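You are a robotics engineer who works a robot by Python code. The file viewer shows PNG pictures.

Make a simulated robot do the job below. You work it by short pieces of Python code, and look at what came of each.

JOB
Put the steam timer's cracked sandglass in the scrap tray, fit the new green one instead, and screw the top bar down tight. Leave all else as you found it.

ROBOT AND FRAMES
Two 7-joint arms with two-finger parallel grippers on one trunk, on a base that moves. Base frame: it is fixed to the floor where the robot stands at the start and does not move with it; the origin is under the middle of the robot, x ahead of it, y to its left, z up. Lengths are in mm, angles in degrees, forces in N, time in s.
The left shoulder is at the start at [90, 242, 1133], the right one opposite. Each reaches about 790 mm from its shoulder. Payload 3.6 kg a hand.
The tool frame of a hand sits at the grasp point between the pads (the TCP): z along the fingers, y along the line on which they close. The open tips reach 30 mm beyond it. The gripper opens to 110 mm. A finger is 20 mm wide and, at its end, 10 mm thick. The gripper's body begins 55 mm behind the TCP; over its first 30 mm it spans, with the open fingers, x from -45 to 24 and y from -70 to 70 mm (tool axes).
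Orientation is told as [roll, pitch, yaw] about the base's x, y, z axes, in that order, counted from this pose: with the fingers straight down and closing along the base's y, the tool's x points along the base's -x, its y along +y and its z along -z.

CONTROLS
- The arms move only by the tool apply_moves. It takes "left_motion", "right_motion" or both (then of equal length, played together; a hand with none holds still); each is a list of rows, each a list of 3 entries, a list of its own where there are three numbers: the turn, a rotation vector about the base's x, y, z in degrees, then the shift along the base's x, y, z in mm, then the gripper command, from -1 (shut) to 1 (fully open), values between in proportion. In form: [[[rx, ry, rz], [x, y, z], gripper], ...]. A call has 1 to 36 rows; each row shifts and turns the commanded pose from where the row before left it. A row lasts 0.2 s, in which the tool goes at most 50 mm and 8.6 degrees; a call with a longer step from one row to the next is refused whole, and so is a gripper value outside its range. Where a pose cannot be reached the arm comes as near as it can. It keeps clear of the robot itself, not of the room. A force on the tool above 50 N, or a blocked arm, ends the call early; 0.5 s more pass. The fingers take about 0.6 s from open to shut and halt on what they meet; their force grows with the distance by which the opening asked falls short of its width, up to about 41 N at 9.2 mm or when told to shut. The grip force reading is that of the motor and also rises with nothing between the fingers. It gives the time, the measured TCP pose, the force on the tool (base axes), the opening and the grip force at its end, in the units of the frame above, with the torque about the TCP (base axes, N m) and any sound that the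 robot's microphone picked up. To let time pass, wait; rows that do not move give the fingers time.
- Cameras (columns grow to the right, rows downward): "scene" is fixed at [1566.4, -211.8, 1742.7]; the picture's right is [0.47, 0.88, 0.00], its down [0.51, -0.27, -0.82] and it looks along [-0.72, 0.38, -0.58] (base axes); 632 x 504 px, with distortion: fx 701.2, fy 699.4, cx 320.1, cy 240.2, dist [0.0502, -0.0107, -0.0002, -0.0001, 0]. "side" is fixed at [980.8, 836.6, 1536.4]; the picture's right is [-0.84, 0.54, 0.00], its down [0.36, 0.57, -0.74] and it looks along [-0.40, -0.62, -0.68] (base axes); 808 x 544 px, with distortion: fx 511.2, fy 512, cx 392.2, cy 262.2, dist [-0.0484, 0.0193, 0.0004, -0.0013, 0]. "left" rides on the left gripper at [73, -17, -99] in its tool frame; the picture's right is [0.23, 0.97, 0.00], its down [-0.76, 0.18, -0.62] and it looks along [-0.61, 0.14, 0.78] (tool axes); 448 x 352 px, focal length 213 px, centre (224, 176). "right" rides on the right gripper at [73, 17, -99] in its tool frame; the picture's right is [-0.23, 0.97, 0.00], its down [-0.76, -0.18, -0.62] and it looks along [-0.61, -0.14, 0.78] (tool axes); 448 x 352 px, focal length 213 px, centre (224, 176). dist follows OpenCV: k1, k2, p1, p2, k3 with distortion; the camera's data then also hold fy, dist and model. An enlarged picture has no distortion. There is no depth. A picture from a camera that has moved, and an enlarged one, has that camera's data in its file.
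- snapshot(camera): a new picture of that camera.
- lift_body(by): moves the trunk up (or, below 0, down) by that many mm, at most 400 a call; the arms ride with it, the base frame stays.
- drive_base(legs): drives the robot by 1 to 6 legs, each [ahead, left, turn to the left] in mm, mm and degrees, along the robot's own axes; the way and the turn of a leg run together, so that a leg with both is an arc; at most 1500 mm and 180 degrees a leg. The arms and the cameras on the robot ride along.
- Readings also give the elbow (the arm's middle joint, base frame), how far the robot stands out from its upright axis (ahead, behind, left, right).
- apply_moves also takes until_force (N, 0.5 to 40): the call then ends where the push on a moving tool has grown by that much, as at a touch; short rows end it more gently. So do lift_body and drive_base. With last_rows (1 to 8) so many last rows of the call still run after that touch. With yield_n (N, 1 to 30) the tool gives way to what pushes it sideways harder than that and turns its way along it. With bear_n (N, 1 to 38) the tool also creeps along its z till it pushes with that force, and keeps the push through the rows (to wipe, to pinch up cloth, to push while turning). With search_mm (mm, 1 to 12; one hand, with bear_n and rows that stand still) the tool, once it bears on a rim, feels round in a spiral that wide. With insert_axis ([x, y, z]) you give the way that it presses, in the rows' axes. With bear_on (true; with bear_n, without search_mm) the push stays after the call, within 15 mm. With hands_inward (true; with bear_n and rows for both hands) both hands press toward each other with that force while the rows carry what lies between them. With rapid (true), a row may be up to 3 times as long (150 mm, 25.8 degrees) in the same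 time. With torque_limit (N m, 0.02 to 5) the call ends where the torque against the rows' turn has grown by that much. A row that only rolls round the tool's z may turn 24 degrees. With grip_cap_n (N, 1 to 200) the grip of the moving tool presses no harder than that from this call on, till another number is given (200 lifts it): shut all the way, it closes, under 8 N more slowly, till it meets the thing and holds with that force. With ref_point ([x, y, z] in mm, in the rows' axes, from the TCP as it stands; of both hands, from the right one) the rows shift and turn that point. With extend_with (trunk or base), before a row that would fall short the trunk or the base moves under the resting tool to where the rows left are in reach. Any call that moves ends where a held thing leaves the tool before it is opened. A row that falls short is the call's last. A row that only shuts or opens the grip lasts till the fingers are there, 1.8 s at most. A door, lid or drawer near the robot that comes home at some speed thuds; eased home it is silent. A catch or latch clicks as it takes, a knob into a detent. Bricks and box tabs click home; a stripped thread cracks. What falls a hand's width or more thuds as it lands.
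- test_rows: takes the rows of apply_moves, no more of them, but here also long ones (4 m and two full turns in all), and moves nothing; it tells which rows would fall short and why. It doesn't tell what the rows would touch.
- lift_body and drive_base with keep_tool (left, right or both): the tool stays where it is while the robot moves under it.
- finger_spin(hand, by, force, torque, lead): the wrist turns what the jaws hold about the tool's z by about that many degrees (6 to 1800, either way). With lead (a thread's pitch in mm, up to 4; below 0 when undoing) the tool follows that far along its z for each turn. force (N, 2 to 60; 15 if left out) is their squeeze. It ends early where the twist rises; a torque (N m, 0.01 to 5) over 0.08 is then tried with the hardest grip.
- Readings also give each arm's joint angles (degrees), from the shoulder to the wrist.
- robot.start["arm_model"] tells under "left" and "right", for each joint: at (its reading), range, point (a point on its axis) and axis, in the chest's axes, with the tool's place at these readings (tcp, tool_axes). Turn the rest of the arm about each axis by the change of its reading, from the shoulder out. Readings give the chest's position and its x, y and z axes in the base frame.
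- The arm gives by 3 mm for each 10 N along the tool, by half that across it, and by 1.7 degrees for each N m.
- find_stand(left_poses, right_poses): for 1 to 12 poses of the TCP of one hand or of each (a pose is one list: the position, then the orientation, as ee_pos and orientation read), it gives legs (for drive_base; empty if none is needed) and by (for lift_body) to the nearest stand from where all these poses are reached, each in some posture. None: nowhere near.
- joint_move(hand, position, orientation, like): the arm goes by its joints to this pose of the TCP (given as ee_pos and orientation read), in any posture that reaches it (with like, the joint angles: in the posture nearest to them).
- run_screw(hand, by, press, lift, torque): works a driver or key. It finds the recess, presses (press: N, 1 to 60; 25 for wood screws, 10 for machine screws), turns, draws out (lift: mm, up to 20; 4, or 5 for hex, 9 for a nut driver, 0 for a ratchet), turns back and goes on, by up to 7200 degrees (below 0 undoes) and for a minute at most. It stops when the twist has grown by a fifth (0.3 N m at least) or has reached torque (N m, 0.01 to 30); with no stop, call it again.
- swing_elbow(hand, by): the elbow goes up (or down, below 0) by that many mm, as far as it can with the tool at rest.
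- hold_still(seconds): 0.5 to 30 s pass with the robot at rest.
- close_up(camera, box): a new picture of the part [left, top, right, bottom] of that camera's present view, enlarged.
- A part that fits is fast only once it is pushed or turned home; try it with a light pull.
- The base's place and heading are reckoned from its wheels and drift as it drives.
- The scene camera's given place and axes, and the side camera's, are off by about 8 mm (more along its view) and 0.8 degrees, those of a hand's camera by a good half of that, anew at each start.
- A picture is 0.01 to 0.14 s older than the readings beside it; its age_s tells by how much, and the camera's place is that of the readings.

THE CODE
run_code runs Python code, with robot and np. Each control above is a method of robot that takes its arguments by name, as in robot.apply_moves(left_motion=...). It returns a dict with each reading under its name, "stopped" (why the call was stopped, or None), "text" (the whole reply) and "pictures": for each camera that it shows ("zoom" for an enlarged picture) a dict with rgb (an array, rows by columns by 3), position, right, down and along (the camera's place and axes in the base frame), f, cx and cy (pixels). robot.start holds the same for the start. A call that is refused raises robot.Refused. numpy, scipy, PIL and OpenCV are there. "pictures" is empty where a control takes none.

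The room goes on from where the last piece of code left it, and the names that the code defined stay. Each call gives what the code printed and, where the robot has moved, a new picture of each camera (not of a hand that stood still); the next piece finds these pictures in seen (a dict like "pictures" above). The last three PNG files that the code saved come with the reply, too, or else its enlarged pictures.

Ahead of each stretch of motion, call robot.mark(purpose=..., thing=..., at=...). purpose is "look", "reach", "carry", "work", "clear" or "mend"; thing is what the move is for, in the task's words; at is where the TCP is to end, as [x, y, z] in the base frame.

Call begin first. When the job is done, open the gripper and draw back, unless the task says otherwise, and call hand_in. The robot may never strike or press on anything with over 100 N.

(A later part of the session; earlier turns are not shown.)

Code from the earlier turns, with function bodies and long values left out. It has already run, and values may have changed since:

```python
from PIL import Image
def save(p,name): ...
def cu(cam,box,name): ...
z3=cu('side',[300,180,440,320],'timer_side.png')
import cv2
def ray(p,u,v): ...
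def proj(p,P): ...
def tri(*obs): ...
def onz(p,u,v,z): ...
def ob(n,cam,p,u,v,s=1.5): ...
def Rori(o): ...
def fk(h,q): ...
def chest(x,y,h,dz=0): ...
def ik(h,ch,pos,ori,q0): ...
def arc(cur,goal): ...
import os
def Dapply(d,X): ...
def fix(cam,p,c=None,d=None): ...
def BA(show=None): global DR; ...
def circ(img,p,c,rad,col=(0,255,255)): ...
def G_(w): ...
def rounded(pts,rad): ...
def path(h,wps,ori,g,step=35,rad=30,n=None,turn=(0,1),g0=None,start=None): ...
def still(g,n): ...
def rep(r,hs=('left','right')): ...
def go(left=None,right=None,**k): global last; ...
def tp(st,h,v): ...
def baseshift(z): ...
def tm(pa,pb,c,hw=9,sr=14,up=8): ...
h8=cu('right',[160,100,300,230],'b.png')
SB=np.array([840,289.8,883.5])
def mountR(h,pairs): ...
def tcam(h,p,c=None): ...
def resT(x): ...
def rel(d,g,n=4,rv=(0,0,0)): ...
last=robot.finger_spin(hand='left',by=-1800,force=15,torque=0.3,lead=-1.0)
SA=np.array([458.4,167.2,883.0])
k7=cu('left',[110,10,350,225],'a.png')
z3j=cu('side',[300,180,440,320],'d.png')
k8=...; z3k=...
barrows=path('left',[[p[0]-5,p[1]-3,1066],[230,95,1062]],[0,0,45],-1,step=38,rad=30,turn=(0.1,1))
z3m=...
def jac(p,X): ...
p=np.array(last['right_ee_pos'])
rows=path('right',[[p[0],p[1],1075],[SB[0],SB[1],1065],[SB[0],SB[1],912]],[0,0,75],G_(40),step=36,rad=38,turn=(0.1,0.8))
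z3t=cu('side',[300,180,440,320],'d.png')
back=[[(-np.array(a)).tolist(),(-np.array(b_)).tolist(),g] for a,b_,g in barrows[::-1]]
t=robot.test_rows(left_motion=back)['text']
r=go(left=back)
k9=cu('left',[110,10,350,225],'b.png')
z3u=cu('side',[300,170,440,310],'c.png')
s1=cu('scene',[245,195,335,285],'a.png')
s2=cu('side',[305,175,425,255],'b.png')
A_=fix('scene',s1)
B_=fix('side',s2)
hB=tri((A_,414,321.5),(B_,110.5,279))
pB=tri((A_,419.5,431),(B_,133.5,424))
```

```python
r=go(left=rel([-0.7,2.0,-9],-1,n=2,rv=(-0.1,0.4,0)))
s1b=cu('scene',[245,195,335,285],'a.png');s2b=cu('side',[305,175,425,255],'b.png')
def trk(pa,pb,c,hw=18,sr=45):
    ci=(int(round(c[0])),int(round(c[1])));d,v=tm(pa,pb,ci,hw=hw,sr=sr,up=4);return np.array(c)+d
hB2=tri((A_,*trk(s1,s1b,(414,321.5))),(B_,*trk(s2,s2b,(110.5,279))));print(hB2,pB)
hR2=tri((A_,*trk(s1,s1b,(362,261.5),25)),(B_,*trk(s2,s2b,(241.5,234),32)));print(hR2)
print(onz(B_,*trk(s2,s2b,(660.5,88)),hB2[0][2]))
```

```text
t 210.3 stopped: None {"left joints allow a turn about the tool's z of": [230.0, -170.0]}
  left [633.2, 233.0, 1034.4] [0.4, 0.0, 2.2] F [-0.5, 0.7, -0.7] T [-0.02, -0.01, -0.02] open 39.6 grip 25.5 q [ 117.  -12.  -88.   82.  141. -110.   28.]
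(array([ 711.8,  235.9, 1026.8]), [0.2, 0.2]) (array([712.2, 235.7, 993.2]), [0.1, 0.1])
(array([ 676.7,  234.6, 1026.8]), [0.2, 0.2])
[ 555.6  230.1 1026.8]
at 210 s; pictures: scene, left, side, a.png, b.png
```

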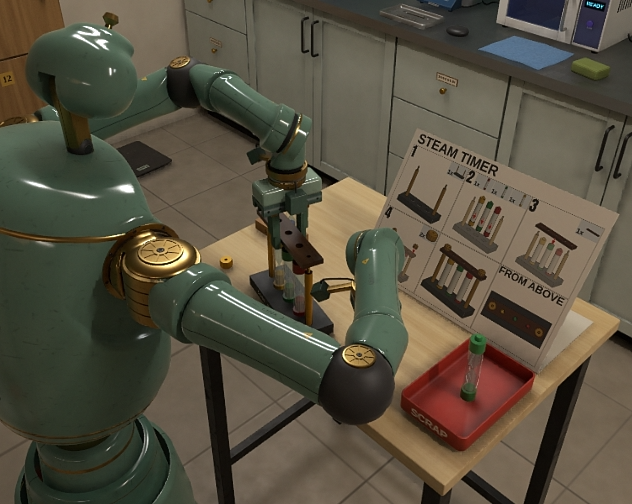

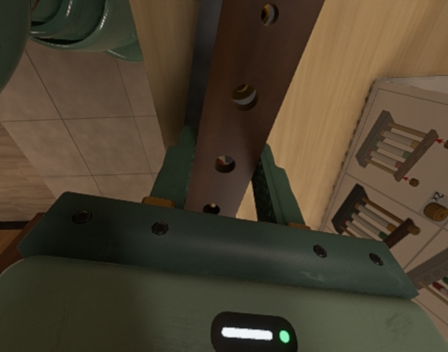

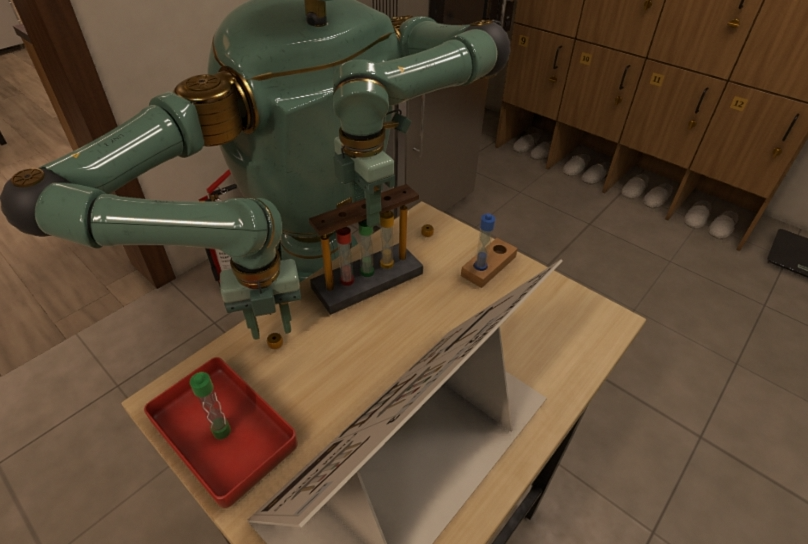

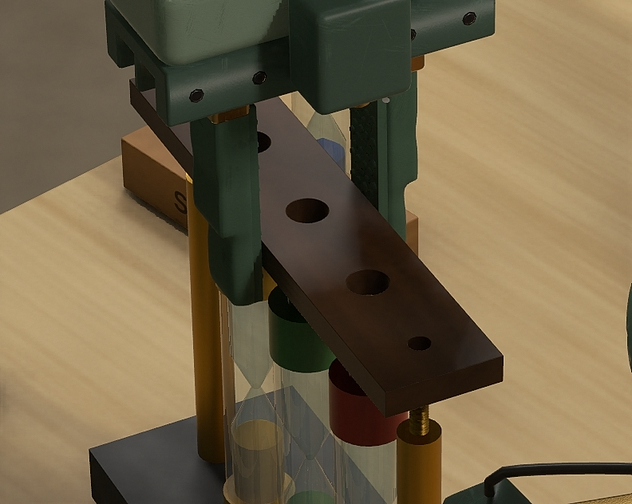

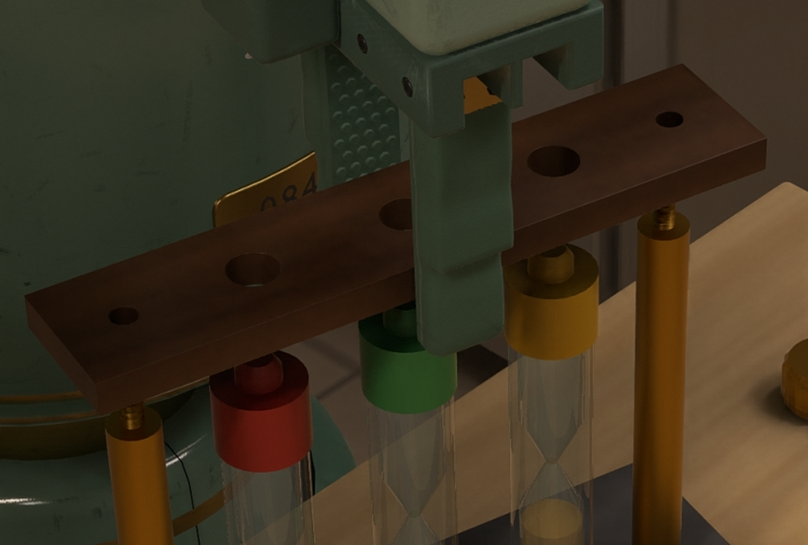

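```python
r=go(left=[[[0,0,0],[0.6,-0.1,-2],-1]]+[[[0,0,0],[0,0,-3],-1]]*6+[[[0,0,0],[0,0,-2],-1]]*5,until_force=5)
k10=cu('left',[110,10,350,225],'b.png');z3v=cu('side',[300,180,440,320],'c.png')
print([tm(z3j,z3v,c,hw=14,sr=8) for c in((211,245),(299,178),(470,115),(588,101),(248,490))])
```

```text
t 213.0 stopped: stopped in row 11 (left hand): the force on the tool changed by as much as was asked; the commanded pose now lies on the row's line, as far along as the tool got {"left joints allow a turn about the tool's z of": [230.0, -170.0], 'stopped in row 11 (left hand)': "the force on the tool changed by as much as was asked; the commanded pose now lies on the row's line, as far along as the tool got"}
  left [634.7, 232.8, 1010.5] [0.5, 0.0, 2.2] F [0.1, -0.5, 0.7] T [-0.01, 0.07, 0.03] open 39.6 grip 25.1 q [ 115.  -12.  -90.   84.  137. -108.   28.]
[(array([-0.5 ,  3.38]), 0.98), (array([-1.  ,  1.88]), 0.74), (array([0.  , 0.62]), 0.83), (array([0. , 0.5]), 0.96), (array([0.38, 0.12]), 0.82)]
at 213 s; pictures: scene, left, side, b.png, c.png
```

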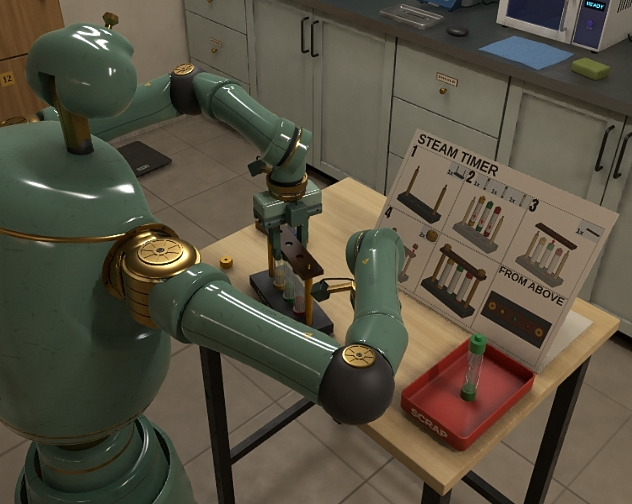

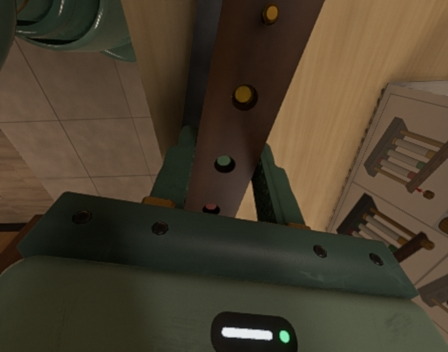

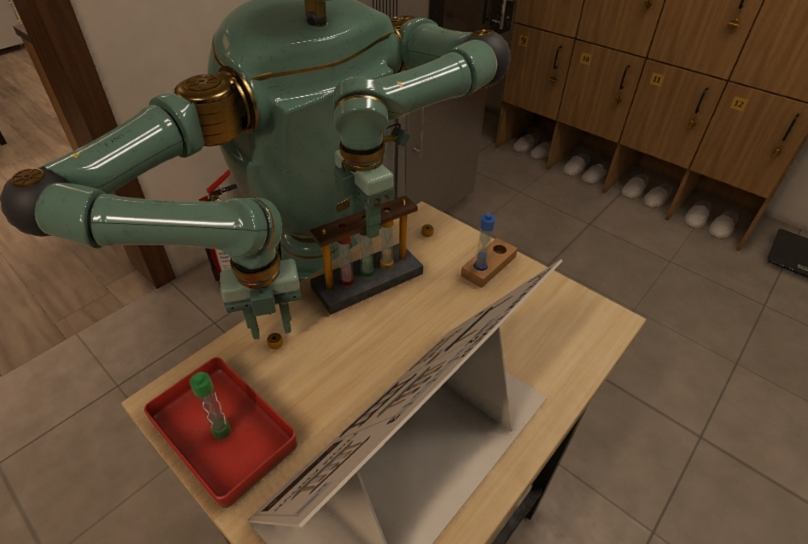

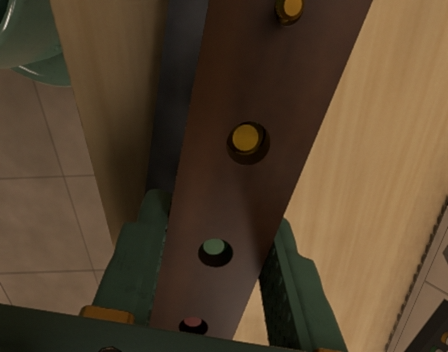

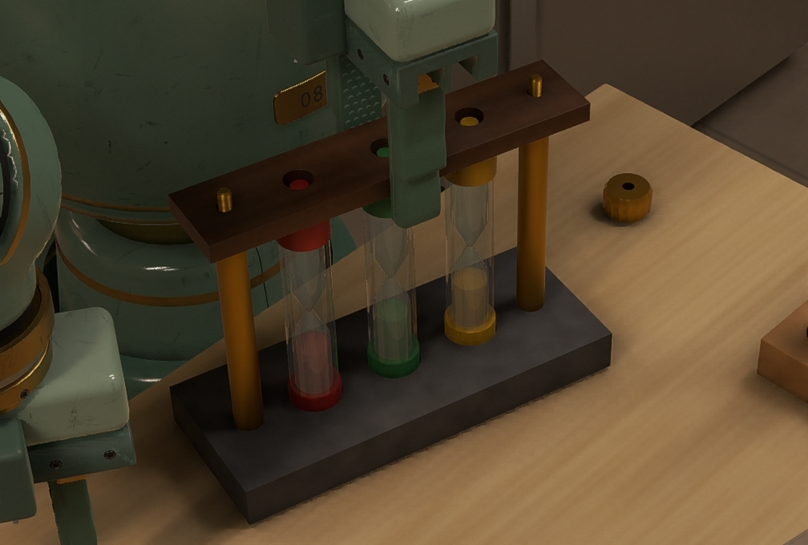

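```python
p=np.array(last['left_ee_pos'])
rows=path('left',[[p[0],p[1],1075],[SA[0],SA[1],1068],[SA[0],SA[1],912]],[0,0,60],G_(40),g0=G_(60),step=36,rad=36,turn=(0.14,0.9))
for rw in rows[:3]: rw[2]=G_(55)
t=robot.test_rows(left_motion=rows)['text'];print(len(rows),t);print(np.round(np.cumsum([x[1] for x in rows],0)+p)[:10])
assert 'every row' in t
robot.mark(purpose='clear',thing='top bar',at=[458,167,912])
r=go(left=still(G_(46),1)+still(G_(55),1)+rows)
k11=cu('left',[155,90,295,220],'a.png');m10=cu('right',[160,90,300,220],'b.png')
Image.fromarray(np.hstack([k11['rgb'],m10['rgb']]).astype(np.uint8)).save('a.png')
s3=cu('scene',[245,195,335,285],'b.png');s4=cu('side',[305,180,425,260],'c.png')
```

```text
13 every row is in reach
[[ 635.  233. 1022.]
 [ 634.  233. 1048.]
 [ 615.  226. 1072.]
 [ 583.  214. 1073.]
 [ 551.  202. 1072.]
 [ 520.  190. 1070.]
 [ 488.  178. 1069.]
 [ 462.  169. 1051.]
 [ 458.  167. 1018.]
 [ 458.  167.  984.]]
t 217.2 stopped: None {"left joints allow a turn about the tool's z of": [290.0, -150.0]}
  left [457.2, 168.5, 912.7] [-0.1, 0.0, 60.0] F [0.0, 0.4, -0.4] T [0.0, 0.01, -0.01] open 41.7 grip 0.0 q [ 115.   20. -109.  123.  118.  -84.   81.]
at 217 s; pictures: scene, left, side, a.png, b.png, c.png
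```

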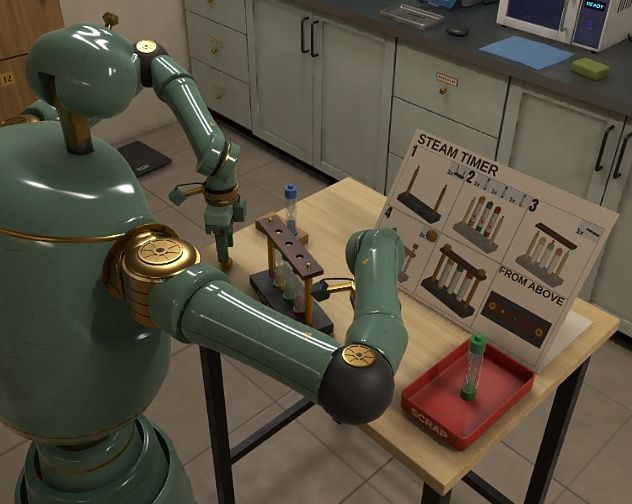

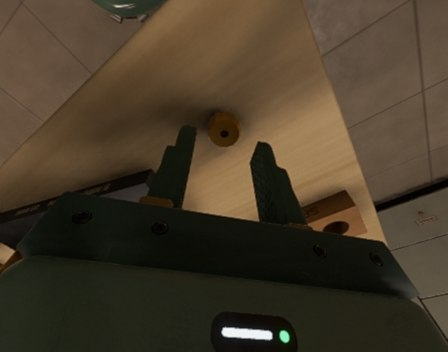

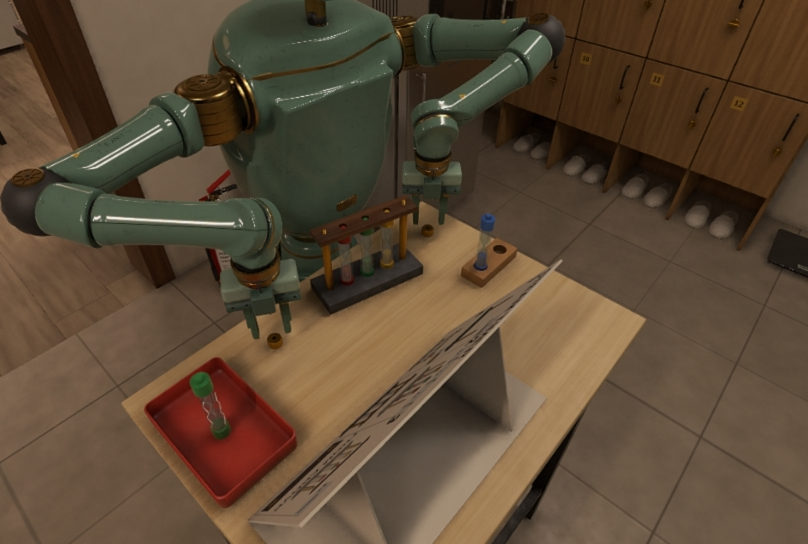

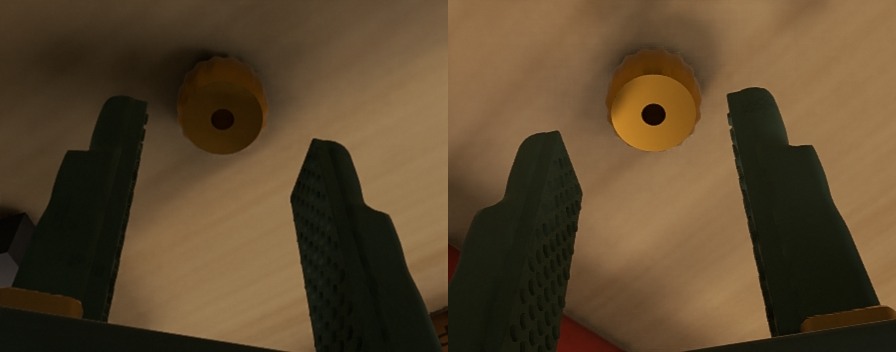

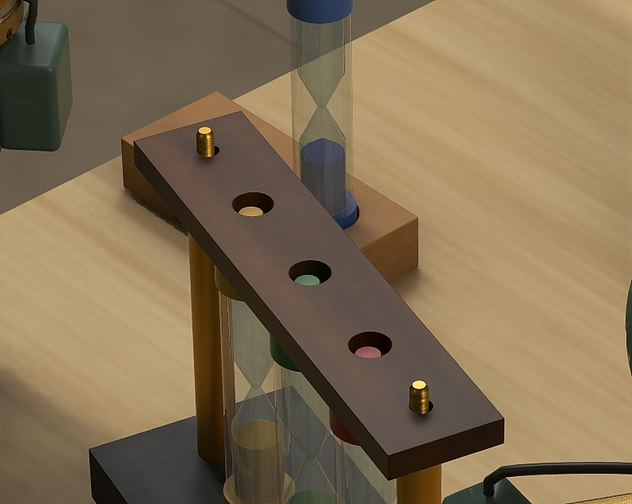

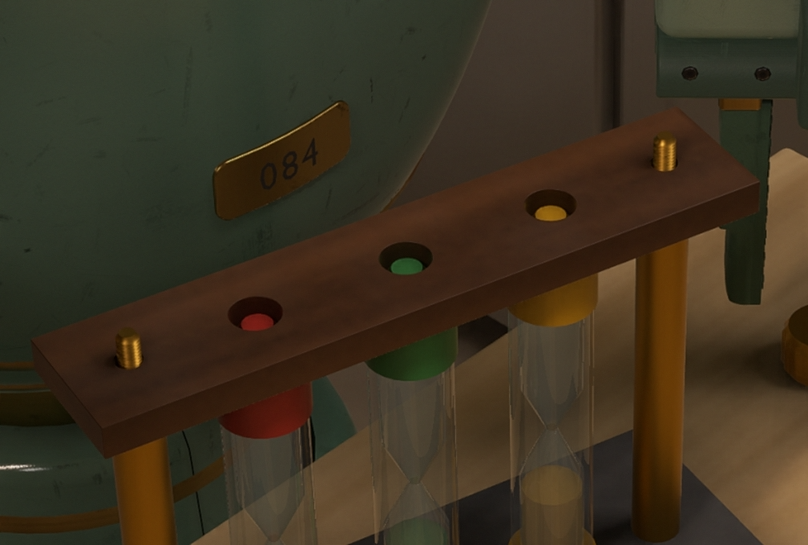

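```python
A_=fix('scene',s3);B_=fix('side',s4)
TB=tri((A_,419,384.5),(B_,126.5,332.5));TA=tri((A_,205,130.5),(B_,664.5,137));print(TB,TA)
o=onz(tcam('right',m10),205.3,114.5,45)-[0.7,0.1,0];d=Rori(last['right_orientation'])@[o[0],o[1],0];print(o,d)
assert np.linalg.norm(d)<4
robot.mark(purpose='reach',thing='top bar nut at the red end',at=[840,290,883])
r=go(right=rel([d[0],d[1],-29],G_(38),n=4)+still(-1,1),grip_cap_n=15)
m11=cu('right',[160,100,300,230],'a.png');print(tm(h8,m11,(202,147),hw=22,sr=10))
assert 22<r['right_opening']<28
p=np.array(last['right_ee_pos'])
rows=path('right',[[p[0],p[1],1075],[TB[0][0],TB[0][1],1075],[TB[0][0],TB[0][1],1049]],[0,0,100],-1,step=32,rad=40,turn=(0.55,1))
t=robot.test_rows(right_motion=rows)['text'];print(len(rows),t)
assert 'every row' in t
robot.mark(purpose='carry',thing='top bar nut at the red end',at=[712,236,1040])
r=go(right=rows)
m12=cu('right',[160,100,300,230],'a.png');s5=cu('scene',[245,195,335,285],'b.png');s6=cu('side',[285,175,365,255],'c.png')
```

```text
(array([ 712.2,  235.5, 1011.4]), [0.1, 0.1]) (array([ 556.6,  229.9, 1011. ]), [0.1, 0.1])
[ 0.3  0.8 45. ] [-0.85 -0.09 -0.  ]
t 219.8 stopped: None {"right joints allow a turn about the tool's z of": [310.0, -40.0]}
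  right [838.4, 288.7, 883.3] [-0.2, 0.0, 75.2] F [-0.8, 0.0, 0.9] T [0.0, 0.02, -0.01] open 24.6 grip 12.0 q [  95.   80.  -95.  127. -128.   98. -134.]
(array([ 0.38, -0.75]), 1.0)
13 every row is in reach
t 222.8 stopped: None {"right joints allow a turn about the tool's z of": [330.0, -30.0]}
  right [712.8, 235.6, 1048.2] [0.1, -0.4, 100.1] F [-0.1, -0.8, -0.4] T [-0.01, 0.03, -0.01] open 24.6 grip 12.7 q [ 113.   57.  -79.  132. -116.  126. -142.]
at 223 s; pictures: scene, right, side, a.png, b.png, c.png
```

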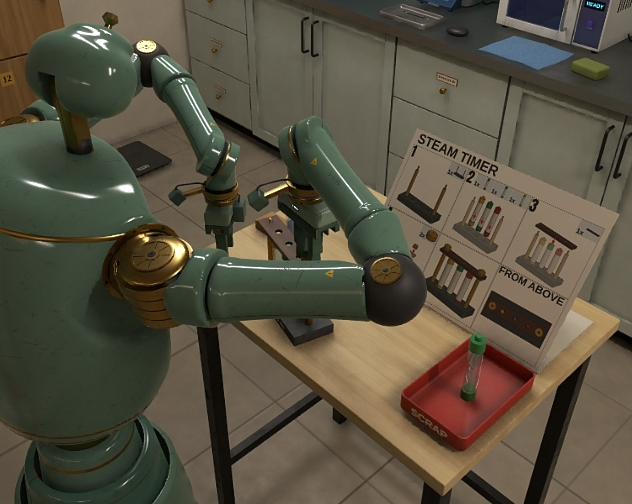

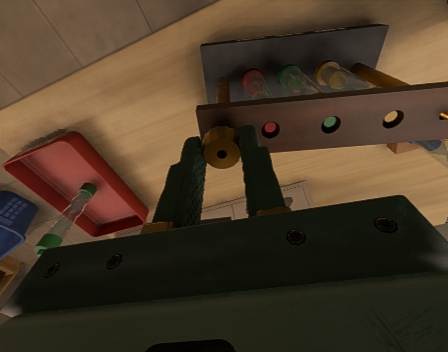

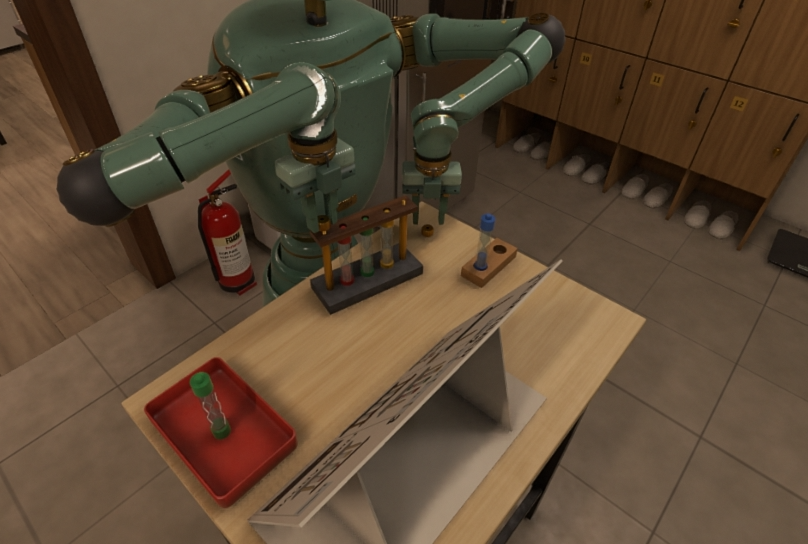

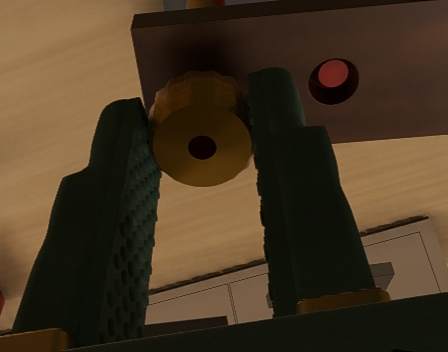

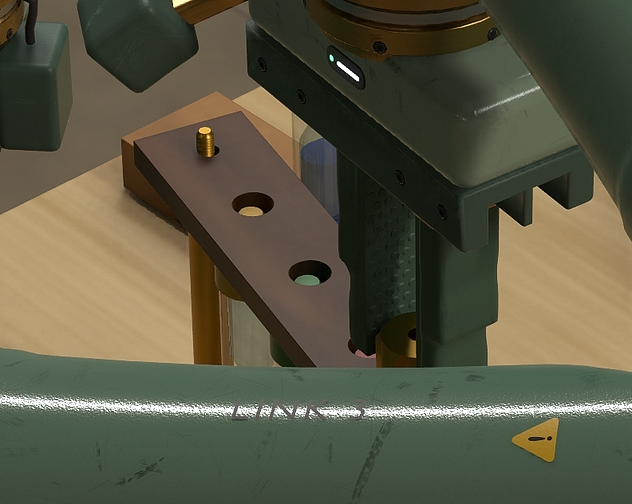

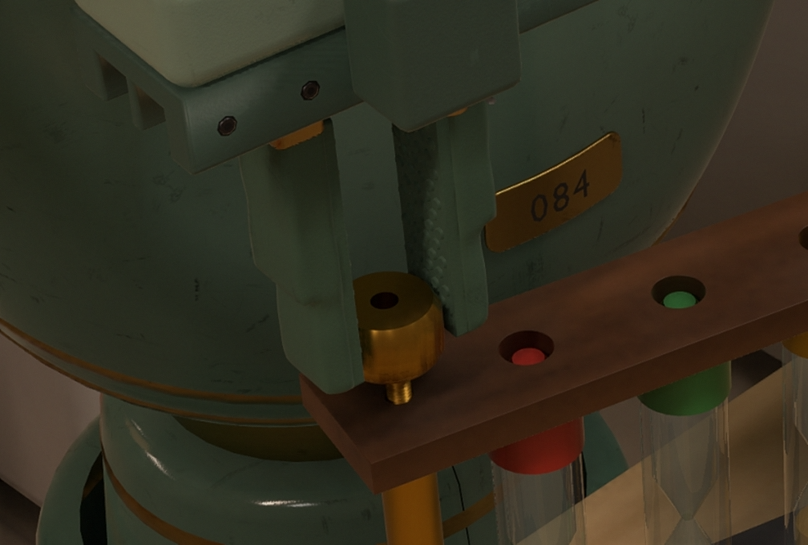

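```python
nb=tri((fix('scene',s5),418.3,334.5),(fix('side',s6),384.5,300));d=TB[0]-nb[0];print(nb,d)
assert np.linalg.norm(d[:2])<3
r=go(right=[[[-0.1,0.3,0],[float(d[0])+.15,float(d[1]),-2],-1]]+[[[0,0,0],[0,0,-1.5],-1]]*8,until_force=3)
s5b=cu('scene',[245,195,335,285],'b.png');s6b=cu('side',[285,175,365,255],'c.png')
uv=trk(s6,s6b,(384.5,300));o_,d_=ray(fix('side',s6b),*uv);t_=((TB[0]-o_)[:2]@d_[:2])/(d_[:2]@d_[:2]);print(uv,o_+t_*d_)
```

```text
(array([ 713. ,  234.8, 1031.4]), [0.3, 0.3]) [ -0.8   0.7 -20. ]
t 224.6 stopped: stopped in row 6 (right hand): the force on the tool changed by as much as was asked; the commanded pose now lies on the row's line, as far along as the tool got {"right joints allow a turn about the tool's z of": [340.0, -30.0], 'stopped in row 6 (right hand)': "the force on the tool changed by as much as was asked; the commanded pose now lies on the row's line, as far along as the tool got"}
  right [712.0, 236.3, 1040.4] [0.4, 0.2, 100.0] F [0.3, -0.5, -1.3] T [0.0, 0.0, -0.01] open 24.6 grip 12.8 q [ 112.   57.  -79.  132. -116.  124. -142.]
[392. 329.] [ 712.06  235.55 1023.2 ]
at 225 s; pictures: scene, right, side, b.png, c.png
```

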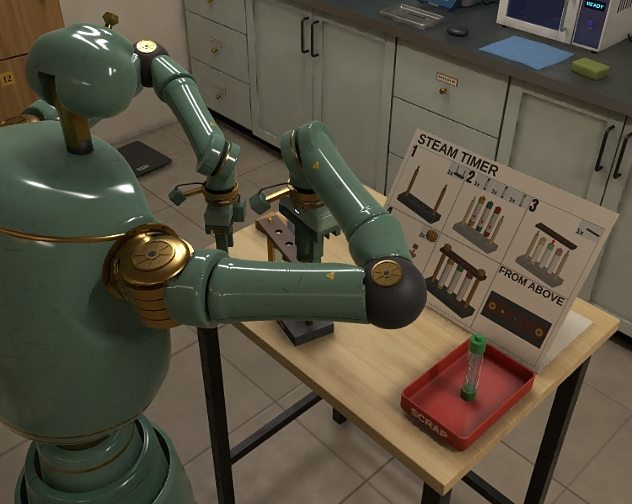

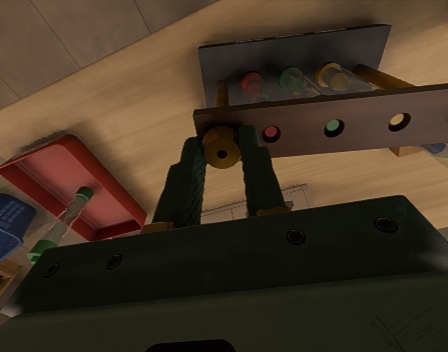

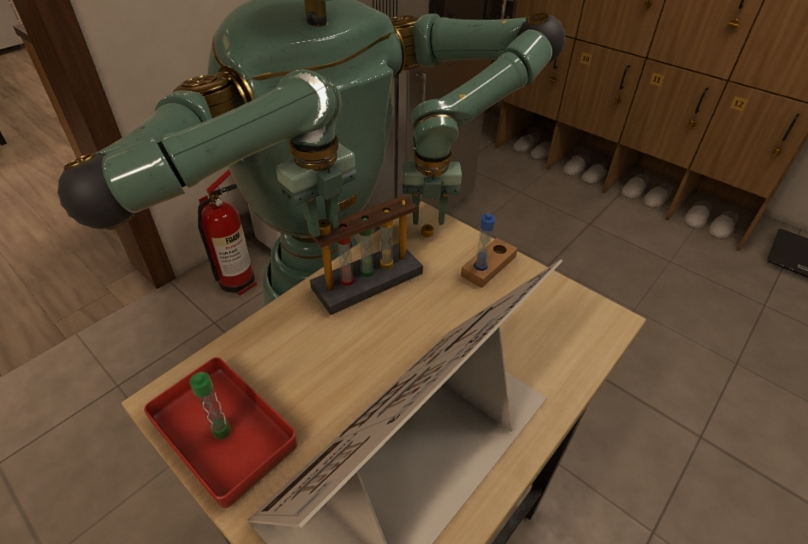

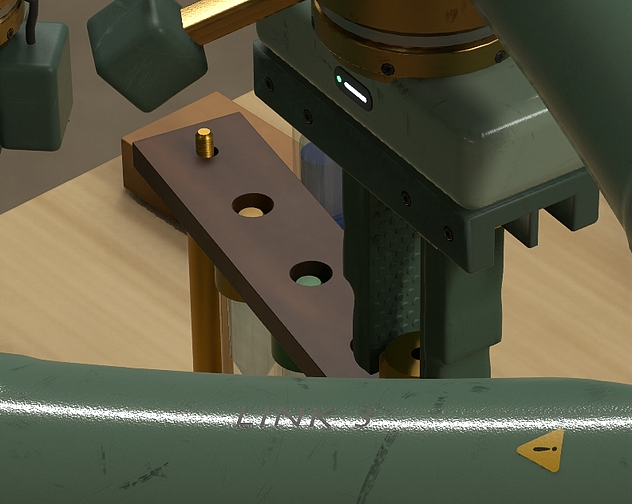

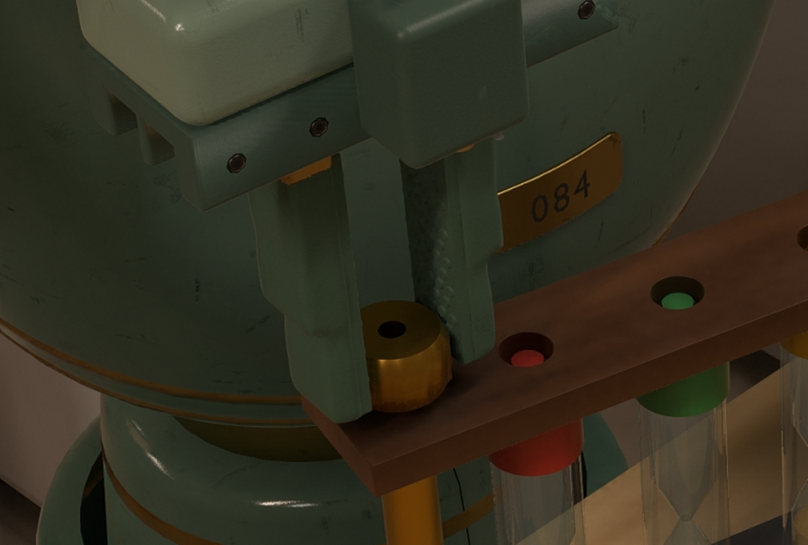

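```python
def nutz(pic,uv,T,cam='side'):
    o_,d_=ray(fix(cam,pic),*uv);t_=((T-o_)[:2]@d_[:2])/(d_[:2]@d_[:2]);return o_+t_*d_
robot.mark(purpose='work',thing='top bar nut at the red end',at=[712,236,1036])
last=robot.finger_spin(hand='right',by=480,force=15,lead=1.0);rep(last,['right'])
m13=cu('right',[160,100,300,230],'a.png');s6c=cu('side',[285,175,365,255],'c.png')
print(tm(m12,m13,(202,147),hw=20,sr=14))
```

```text
t 238.6 stopped: None {'left_mean force': [-0.12, -0.06, 0.07], 'right_mean force': [-0.64, 0.62, -0.69], 'fingers rolled': 480.0, 'strokes': 3}
  right [712.7, 236.3, 1039.9] [-0.1, -0.3, 159.6] F [0.1, 0.4, -0.4] T [0.0, -0.02, 0.02] open 38.9 grip 0.1 q [  90.   52.  -55.  133. -139.  151.  144.]
(array([ 0.75, -2.5 ]), 0.9)
at 239 s; pictures: scene, right, side, a.png, c.png
```

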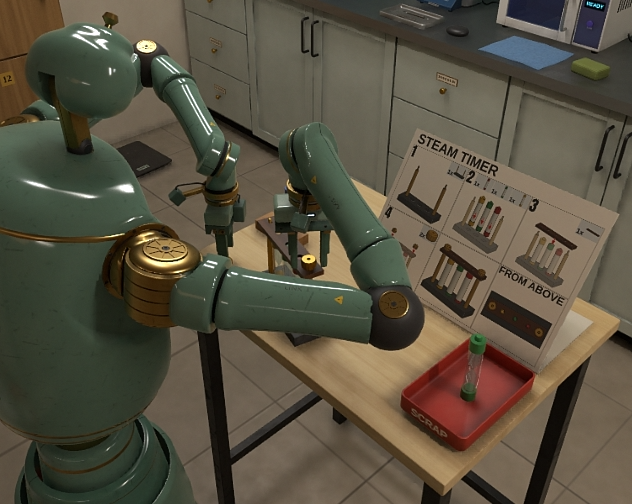

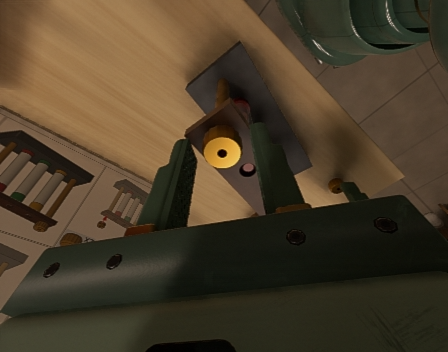

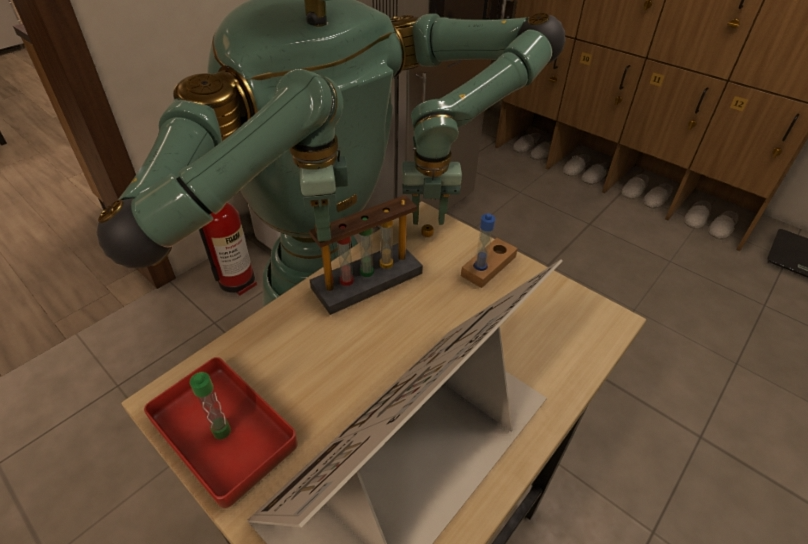

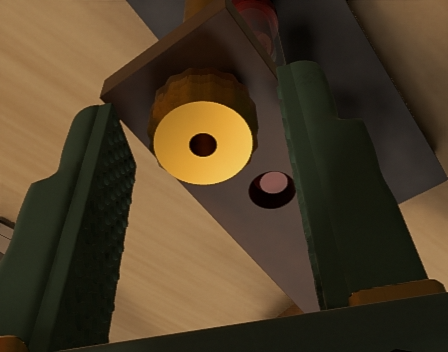

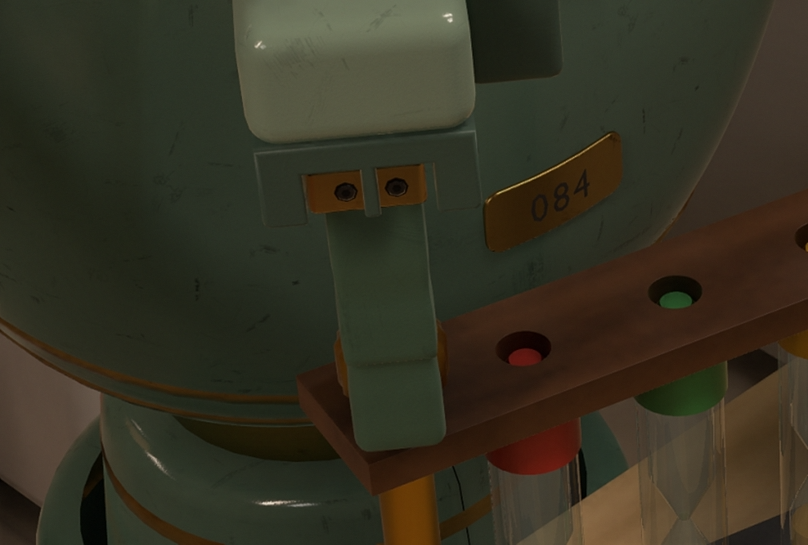

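```python
print(last['right_elbow'])
s5c=cu('scene',[245,195,335,285],'b.png')
ch=(np.array(last['chest position']),np.array(last['chest axes']).T)
q=np.array(last['right_joint angles'])
for i in range(8):
    q0=q.copy();q0[2]+=20
    q,e,el=ik('right',ch,[712,236,1037],[0,0,159.6],q0);print(q.round(),round(e,1),el.round())
```

```text
[975.6, 235.3, 1106.0]
[  88.   51.  -53.  133. -143.  154.  142.] 0.0 [ 972.  235. 1100.]
[  87.   50.  -52.  133. -146.  157.  139.] 0.0 [ 970.  236. 1095.]
[  86.   50.  -51.  133. -148.  160.  137.] 0.0 [ 968.  237. 1091.]
[  85.   49.  -50.  133. -151.  162.  135.] 0.0 [ 966.  237. 1089.]
[  85.   49.  -49.  133. -153.  164.  133.] 0.0 [ 965.  238. 1086.]
[  85.   49.  -49.  133. -153.  164.  133.] 0.0 [ 965.  238. 1086.]
[  85.   49.  -49.  133. -153.  164.  133.] 0.0 [ 965.  238. 1086.]
[  85.   49.  -49.  133. -153.  164.  133.] 0.0 [ 965.  238. 1086.]
at 239 s; pictures: b.png
```

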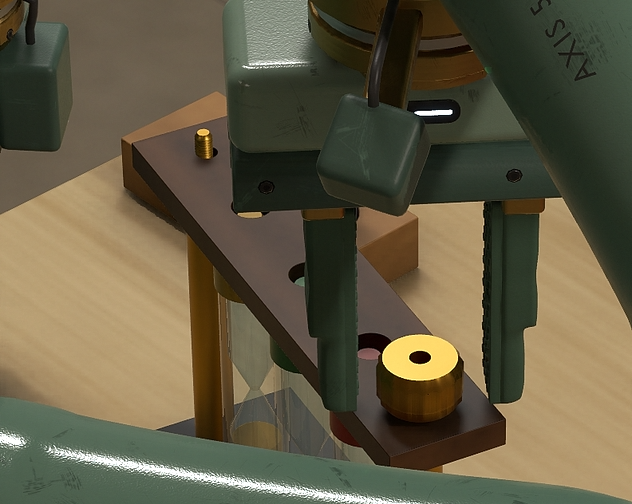

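```python
print(nutz(s5c,(420,357.5),TB[0],'scene'))
z3w=cu('side',[300,180,440,320],'c.png')
last=robot.finger_spin(hand='right',by=1200,force=15,lead=1.0);rep(last,['right']);print(last['text'].split('chest axes')[1])
m14=cu('right',[160,100,300,230],'a.png');s5d=cu('scene',[245,195,335,285],'b.png');z3x=cu('side',[300,180,440,320],'c.png')
print([tm(z3w,z3x,c,hw=14,sr=14) for c in((248,490),(608,336))])
```

```text
[ 712.37  235.87 1021.61]
t 305.2 stopped: it turns too hard, or the strokes slip, at about 0.43 N m {'left_mean force': [-0.1, -0.01, 0.18], 'right_mean force': [0.2, -0.24, 0.12], 'fingers rolled': 1189.0, 'strokes': 11}
  right [713.7, 236.0, 1037.0] [-0.1, 1.0, 48.7] F [0.0, 0.4, 0.3] T [0.0, 0.01, -0.03] open 39.2 grip 0.0 q [ 118.   58.  -87.  132. -111.  118.  -88.]
: [[-0.2427, 0.9495, -0.1987], [-0.9689, -0.2476, 0.0001], [-0.0491, 0.1925, 0.9801]]
fingers rolled: 1189.0
strokes: 11
stopped: it turns too hard, or the strokes slip, at about 0.43 N m
[(array([-1.88,  0.5 ]), 0.99), (array([-1.75,  0.12]), 1.0)]
at 305 s; pictures: scene, right, side, a.png, b.png, c.png
```

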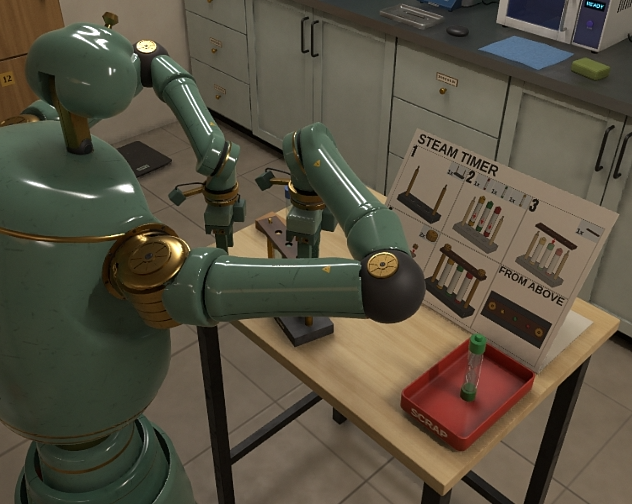

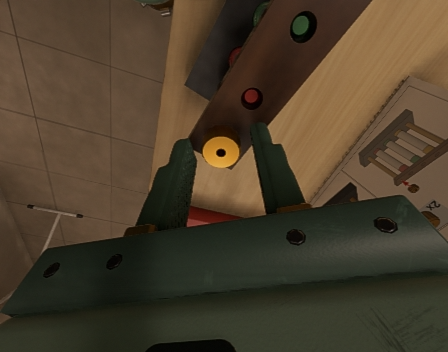

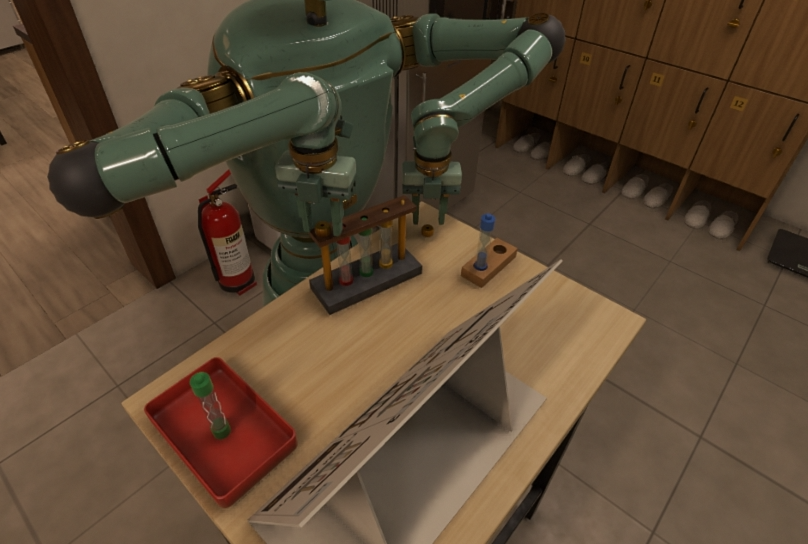

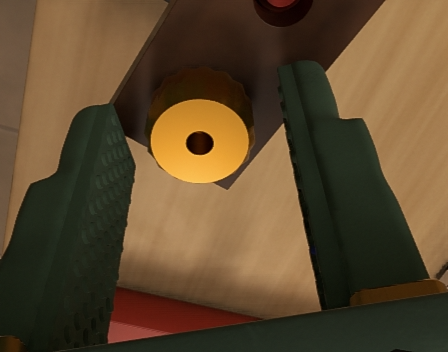

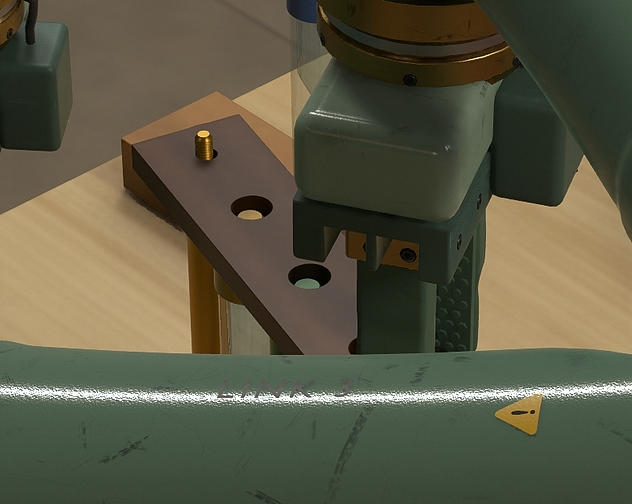

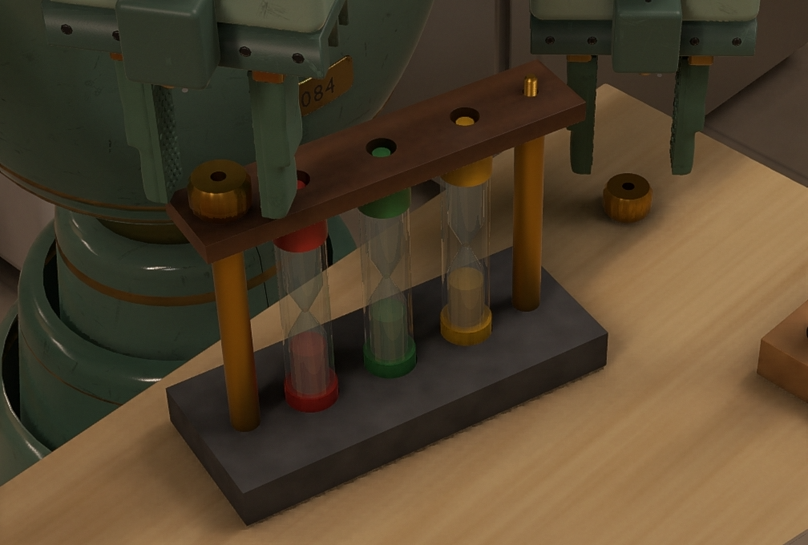

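```python
d,v=tm(z3,z3x,(211,243),hw=14,sr=8);d2,v2=tm(z3,z3x,(220,173),hw=12,sr=8);print('bar corner',d,v,'nut',d2,v2)
r=go(right=[[[0,-0.8,0],[-0.3,0,0],-1]]+still(-1,1),grip_cap_n=200)
m15=cu('right',[160,100,300,230],'a.png');z3y0=cu('side',[300,180,440,320],'c.png')
r=go(right=[[[0,0,-1],[0,0,0],-1]]*10,torque_limit=0.52);print(r['text'].split('chest axes')[1])
m16=cu('right',[160,100,300,230],'b.png');z3y=cu('side',[300,180,440,320],'c.png')
print([tm(z3y0,z3y,c,hw=14,sr=30,up=4) for c in((248,490),(608,336))])
```

```text
bar corner [0.25 4.12] 0.5 nut [-1.38  3.5 ] 0.94
t 305.7 stopped: None {"right joints allow a turn about the tool's z of": [280.0, -80.0]}
  right [714.0, 235.7, 1036.8] [-0.4, 0.5, 48.8] F [-0.9, -0.5, 0.0] T [-0.06, 0.06, 0.04] open 25.1 grip 41.1 q [ 118.   58.  -87.  132. -111.  119.  -88.]
t 308.8 stopped: None {"right joints allow a turn about the tool's z of": [270.0, -90.0]}
  right [713.9, 235.5, 1036.8] [-0.4, 0.7, 39.5] F [1.5, 0.2, 0.2] T [0.06, 0.05, 0.22] open 25.5 grip 40.6 q [ 117.   58.  -86.  132. -112.  119.  -79.]
: [[-0.2427, 0.9495, -0.1988], [-0.9689, -0.2476, 0.0003], [-0.0489, 0.1927, 0.98]]
[(array([-0.25, -0.25]), 0.99), (array([0., 0.]), 1.0)]
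at 309 s; pictures: scene, right, side, a.png, b.png, c.png
```

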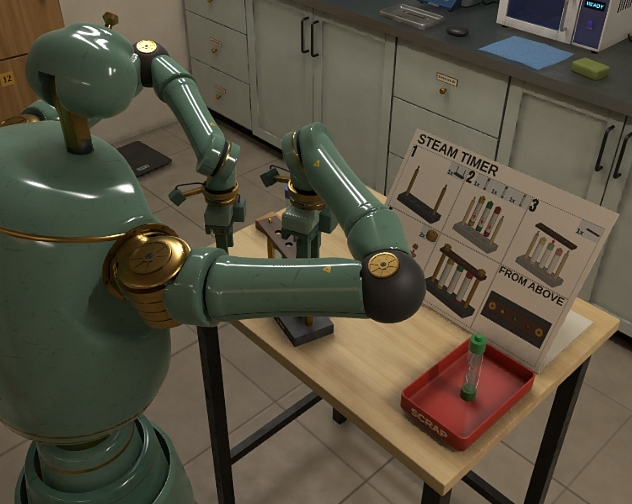

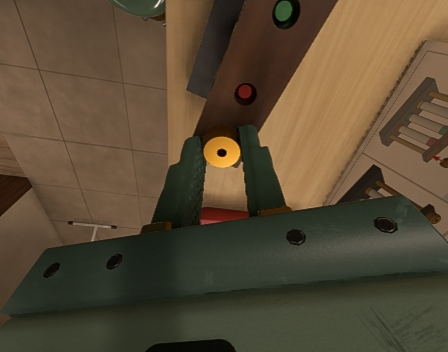

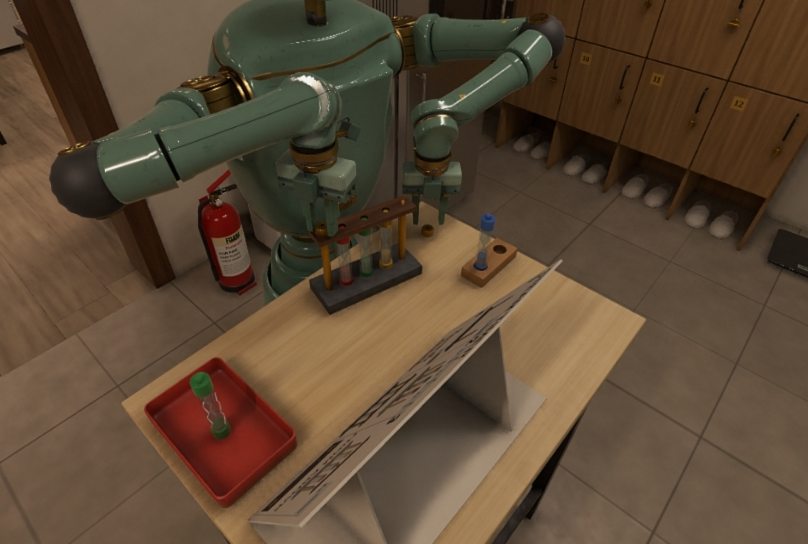

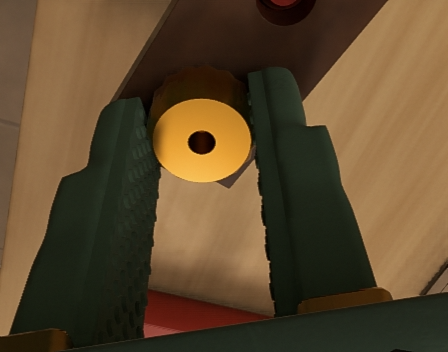

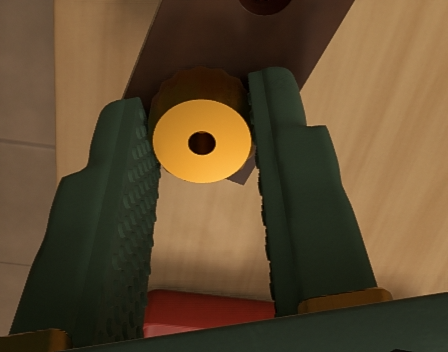

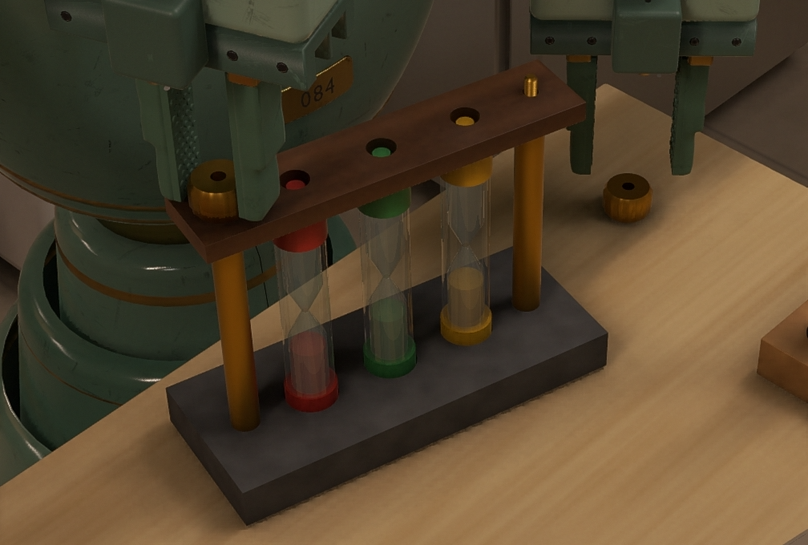

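```python
def enh(p,s=np.s_[55:195,135:275],k=4,gm=.5):
    a=p['rgb'].astype(np.float32)[s]/255;return cv2.resize((a**gm*255).astype(np.uint8),None,fx=k,fy=k,interpolation=cv2.INTER_CUBIC)
Image.fromarray(np.hstack([enh(m14),enh(m15),enh(m16)])).save('a.png')
m16z=cu('right',[192,118,252,176],'b.png')
```

```text
at 309 s; pictures: a.png, b.png
```

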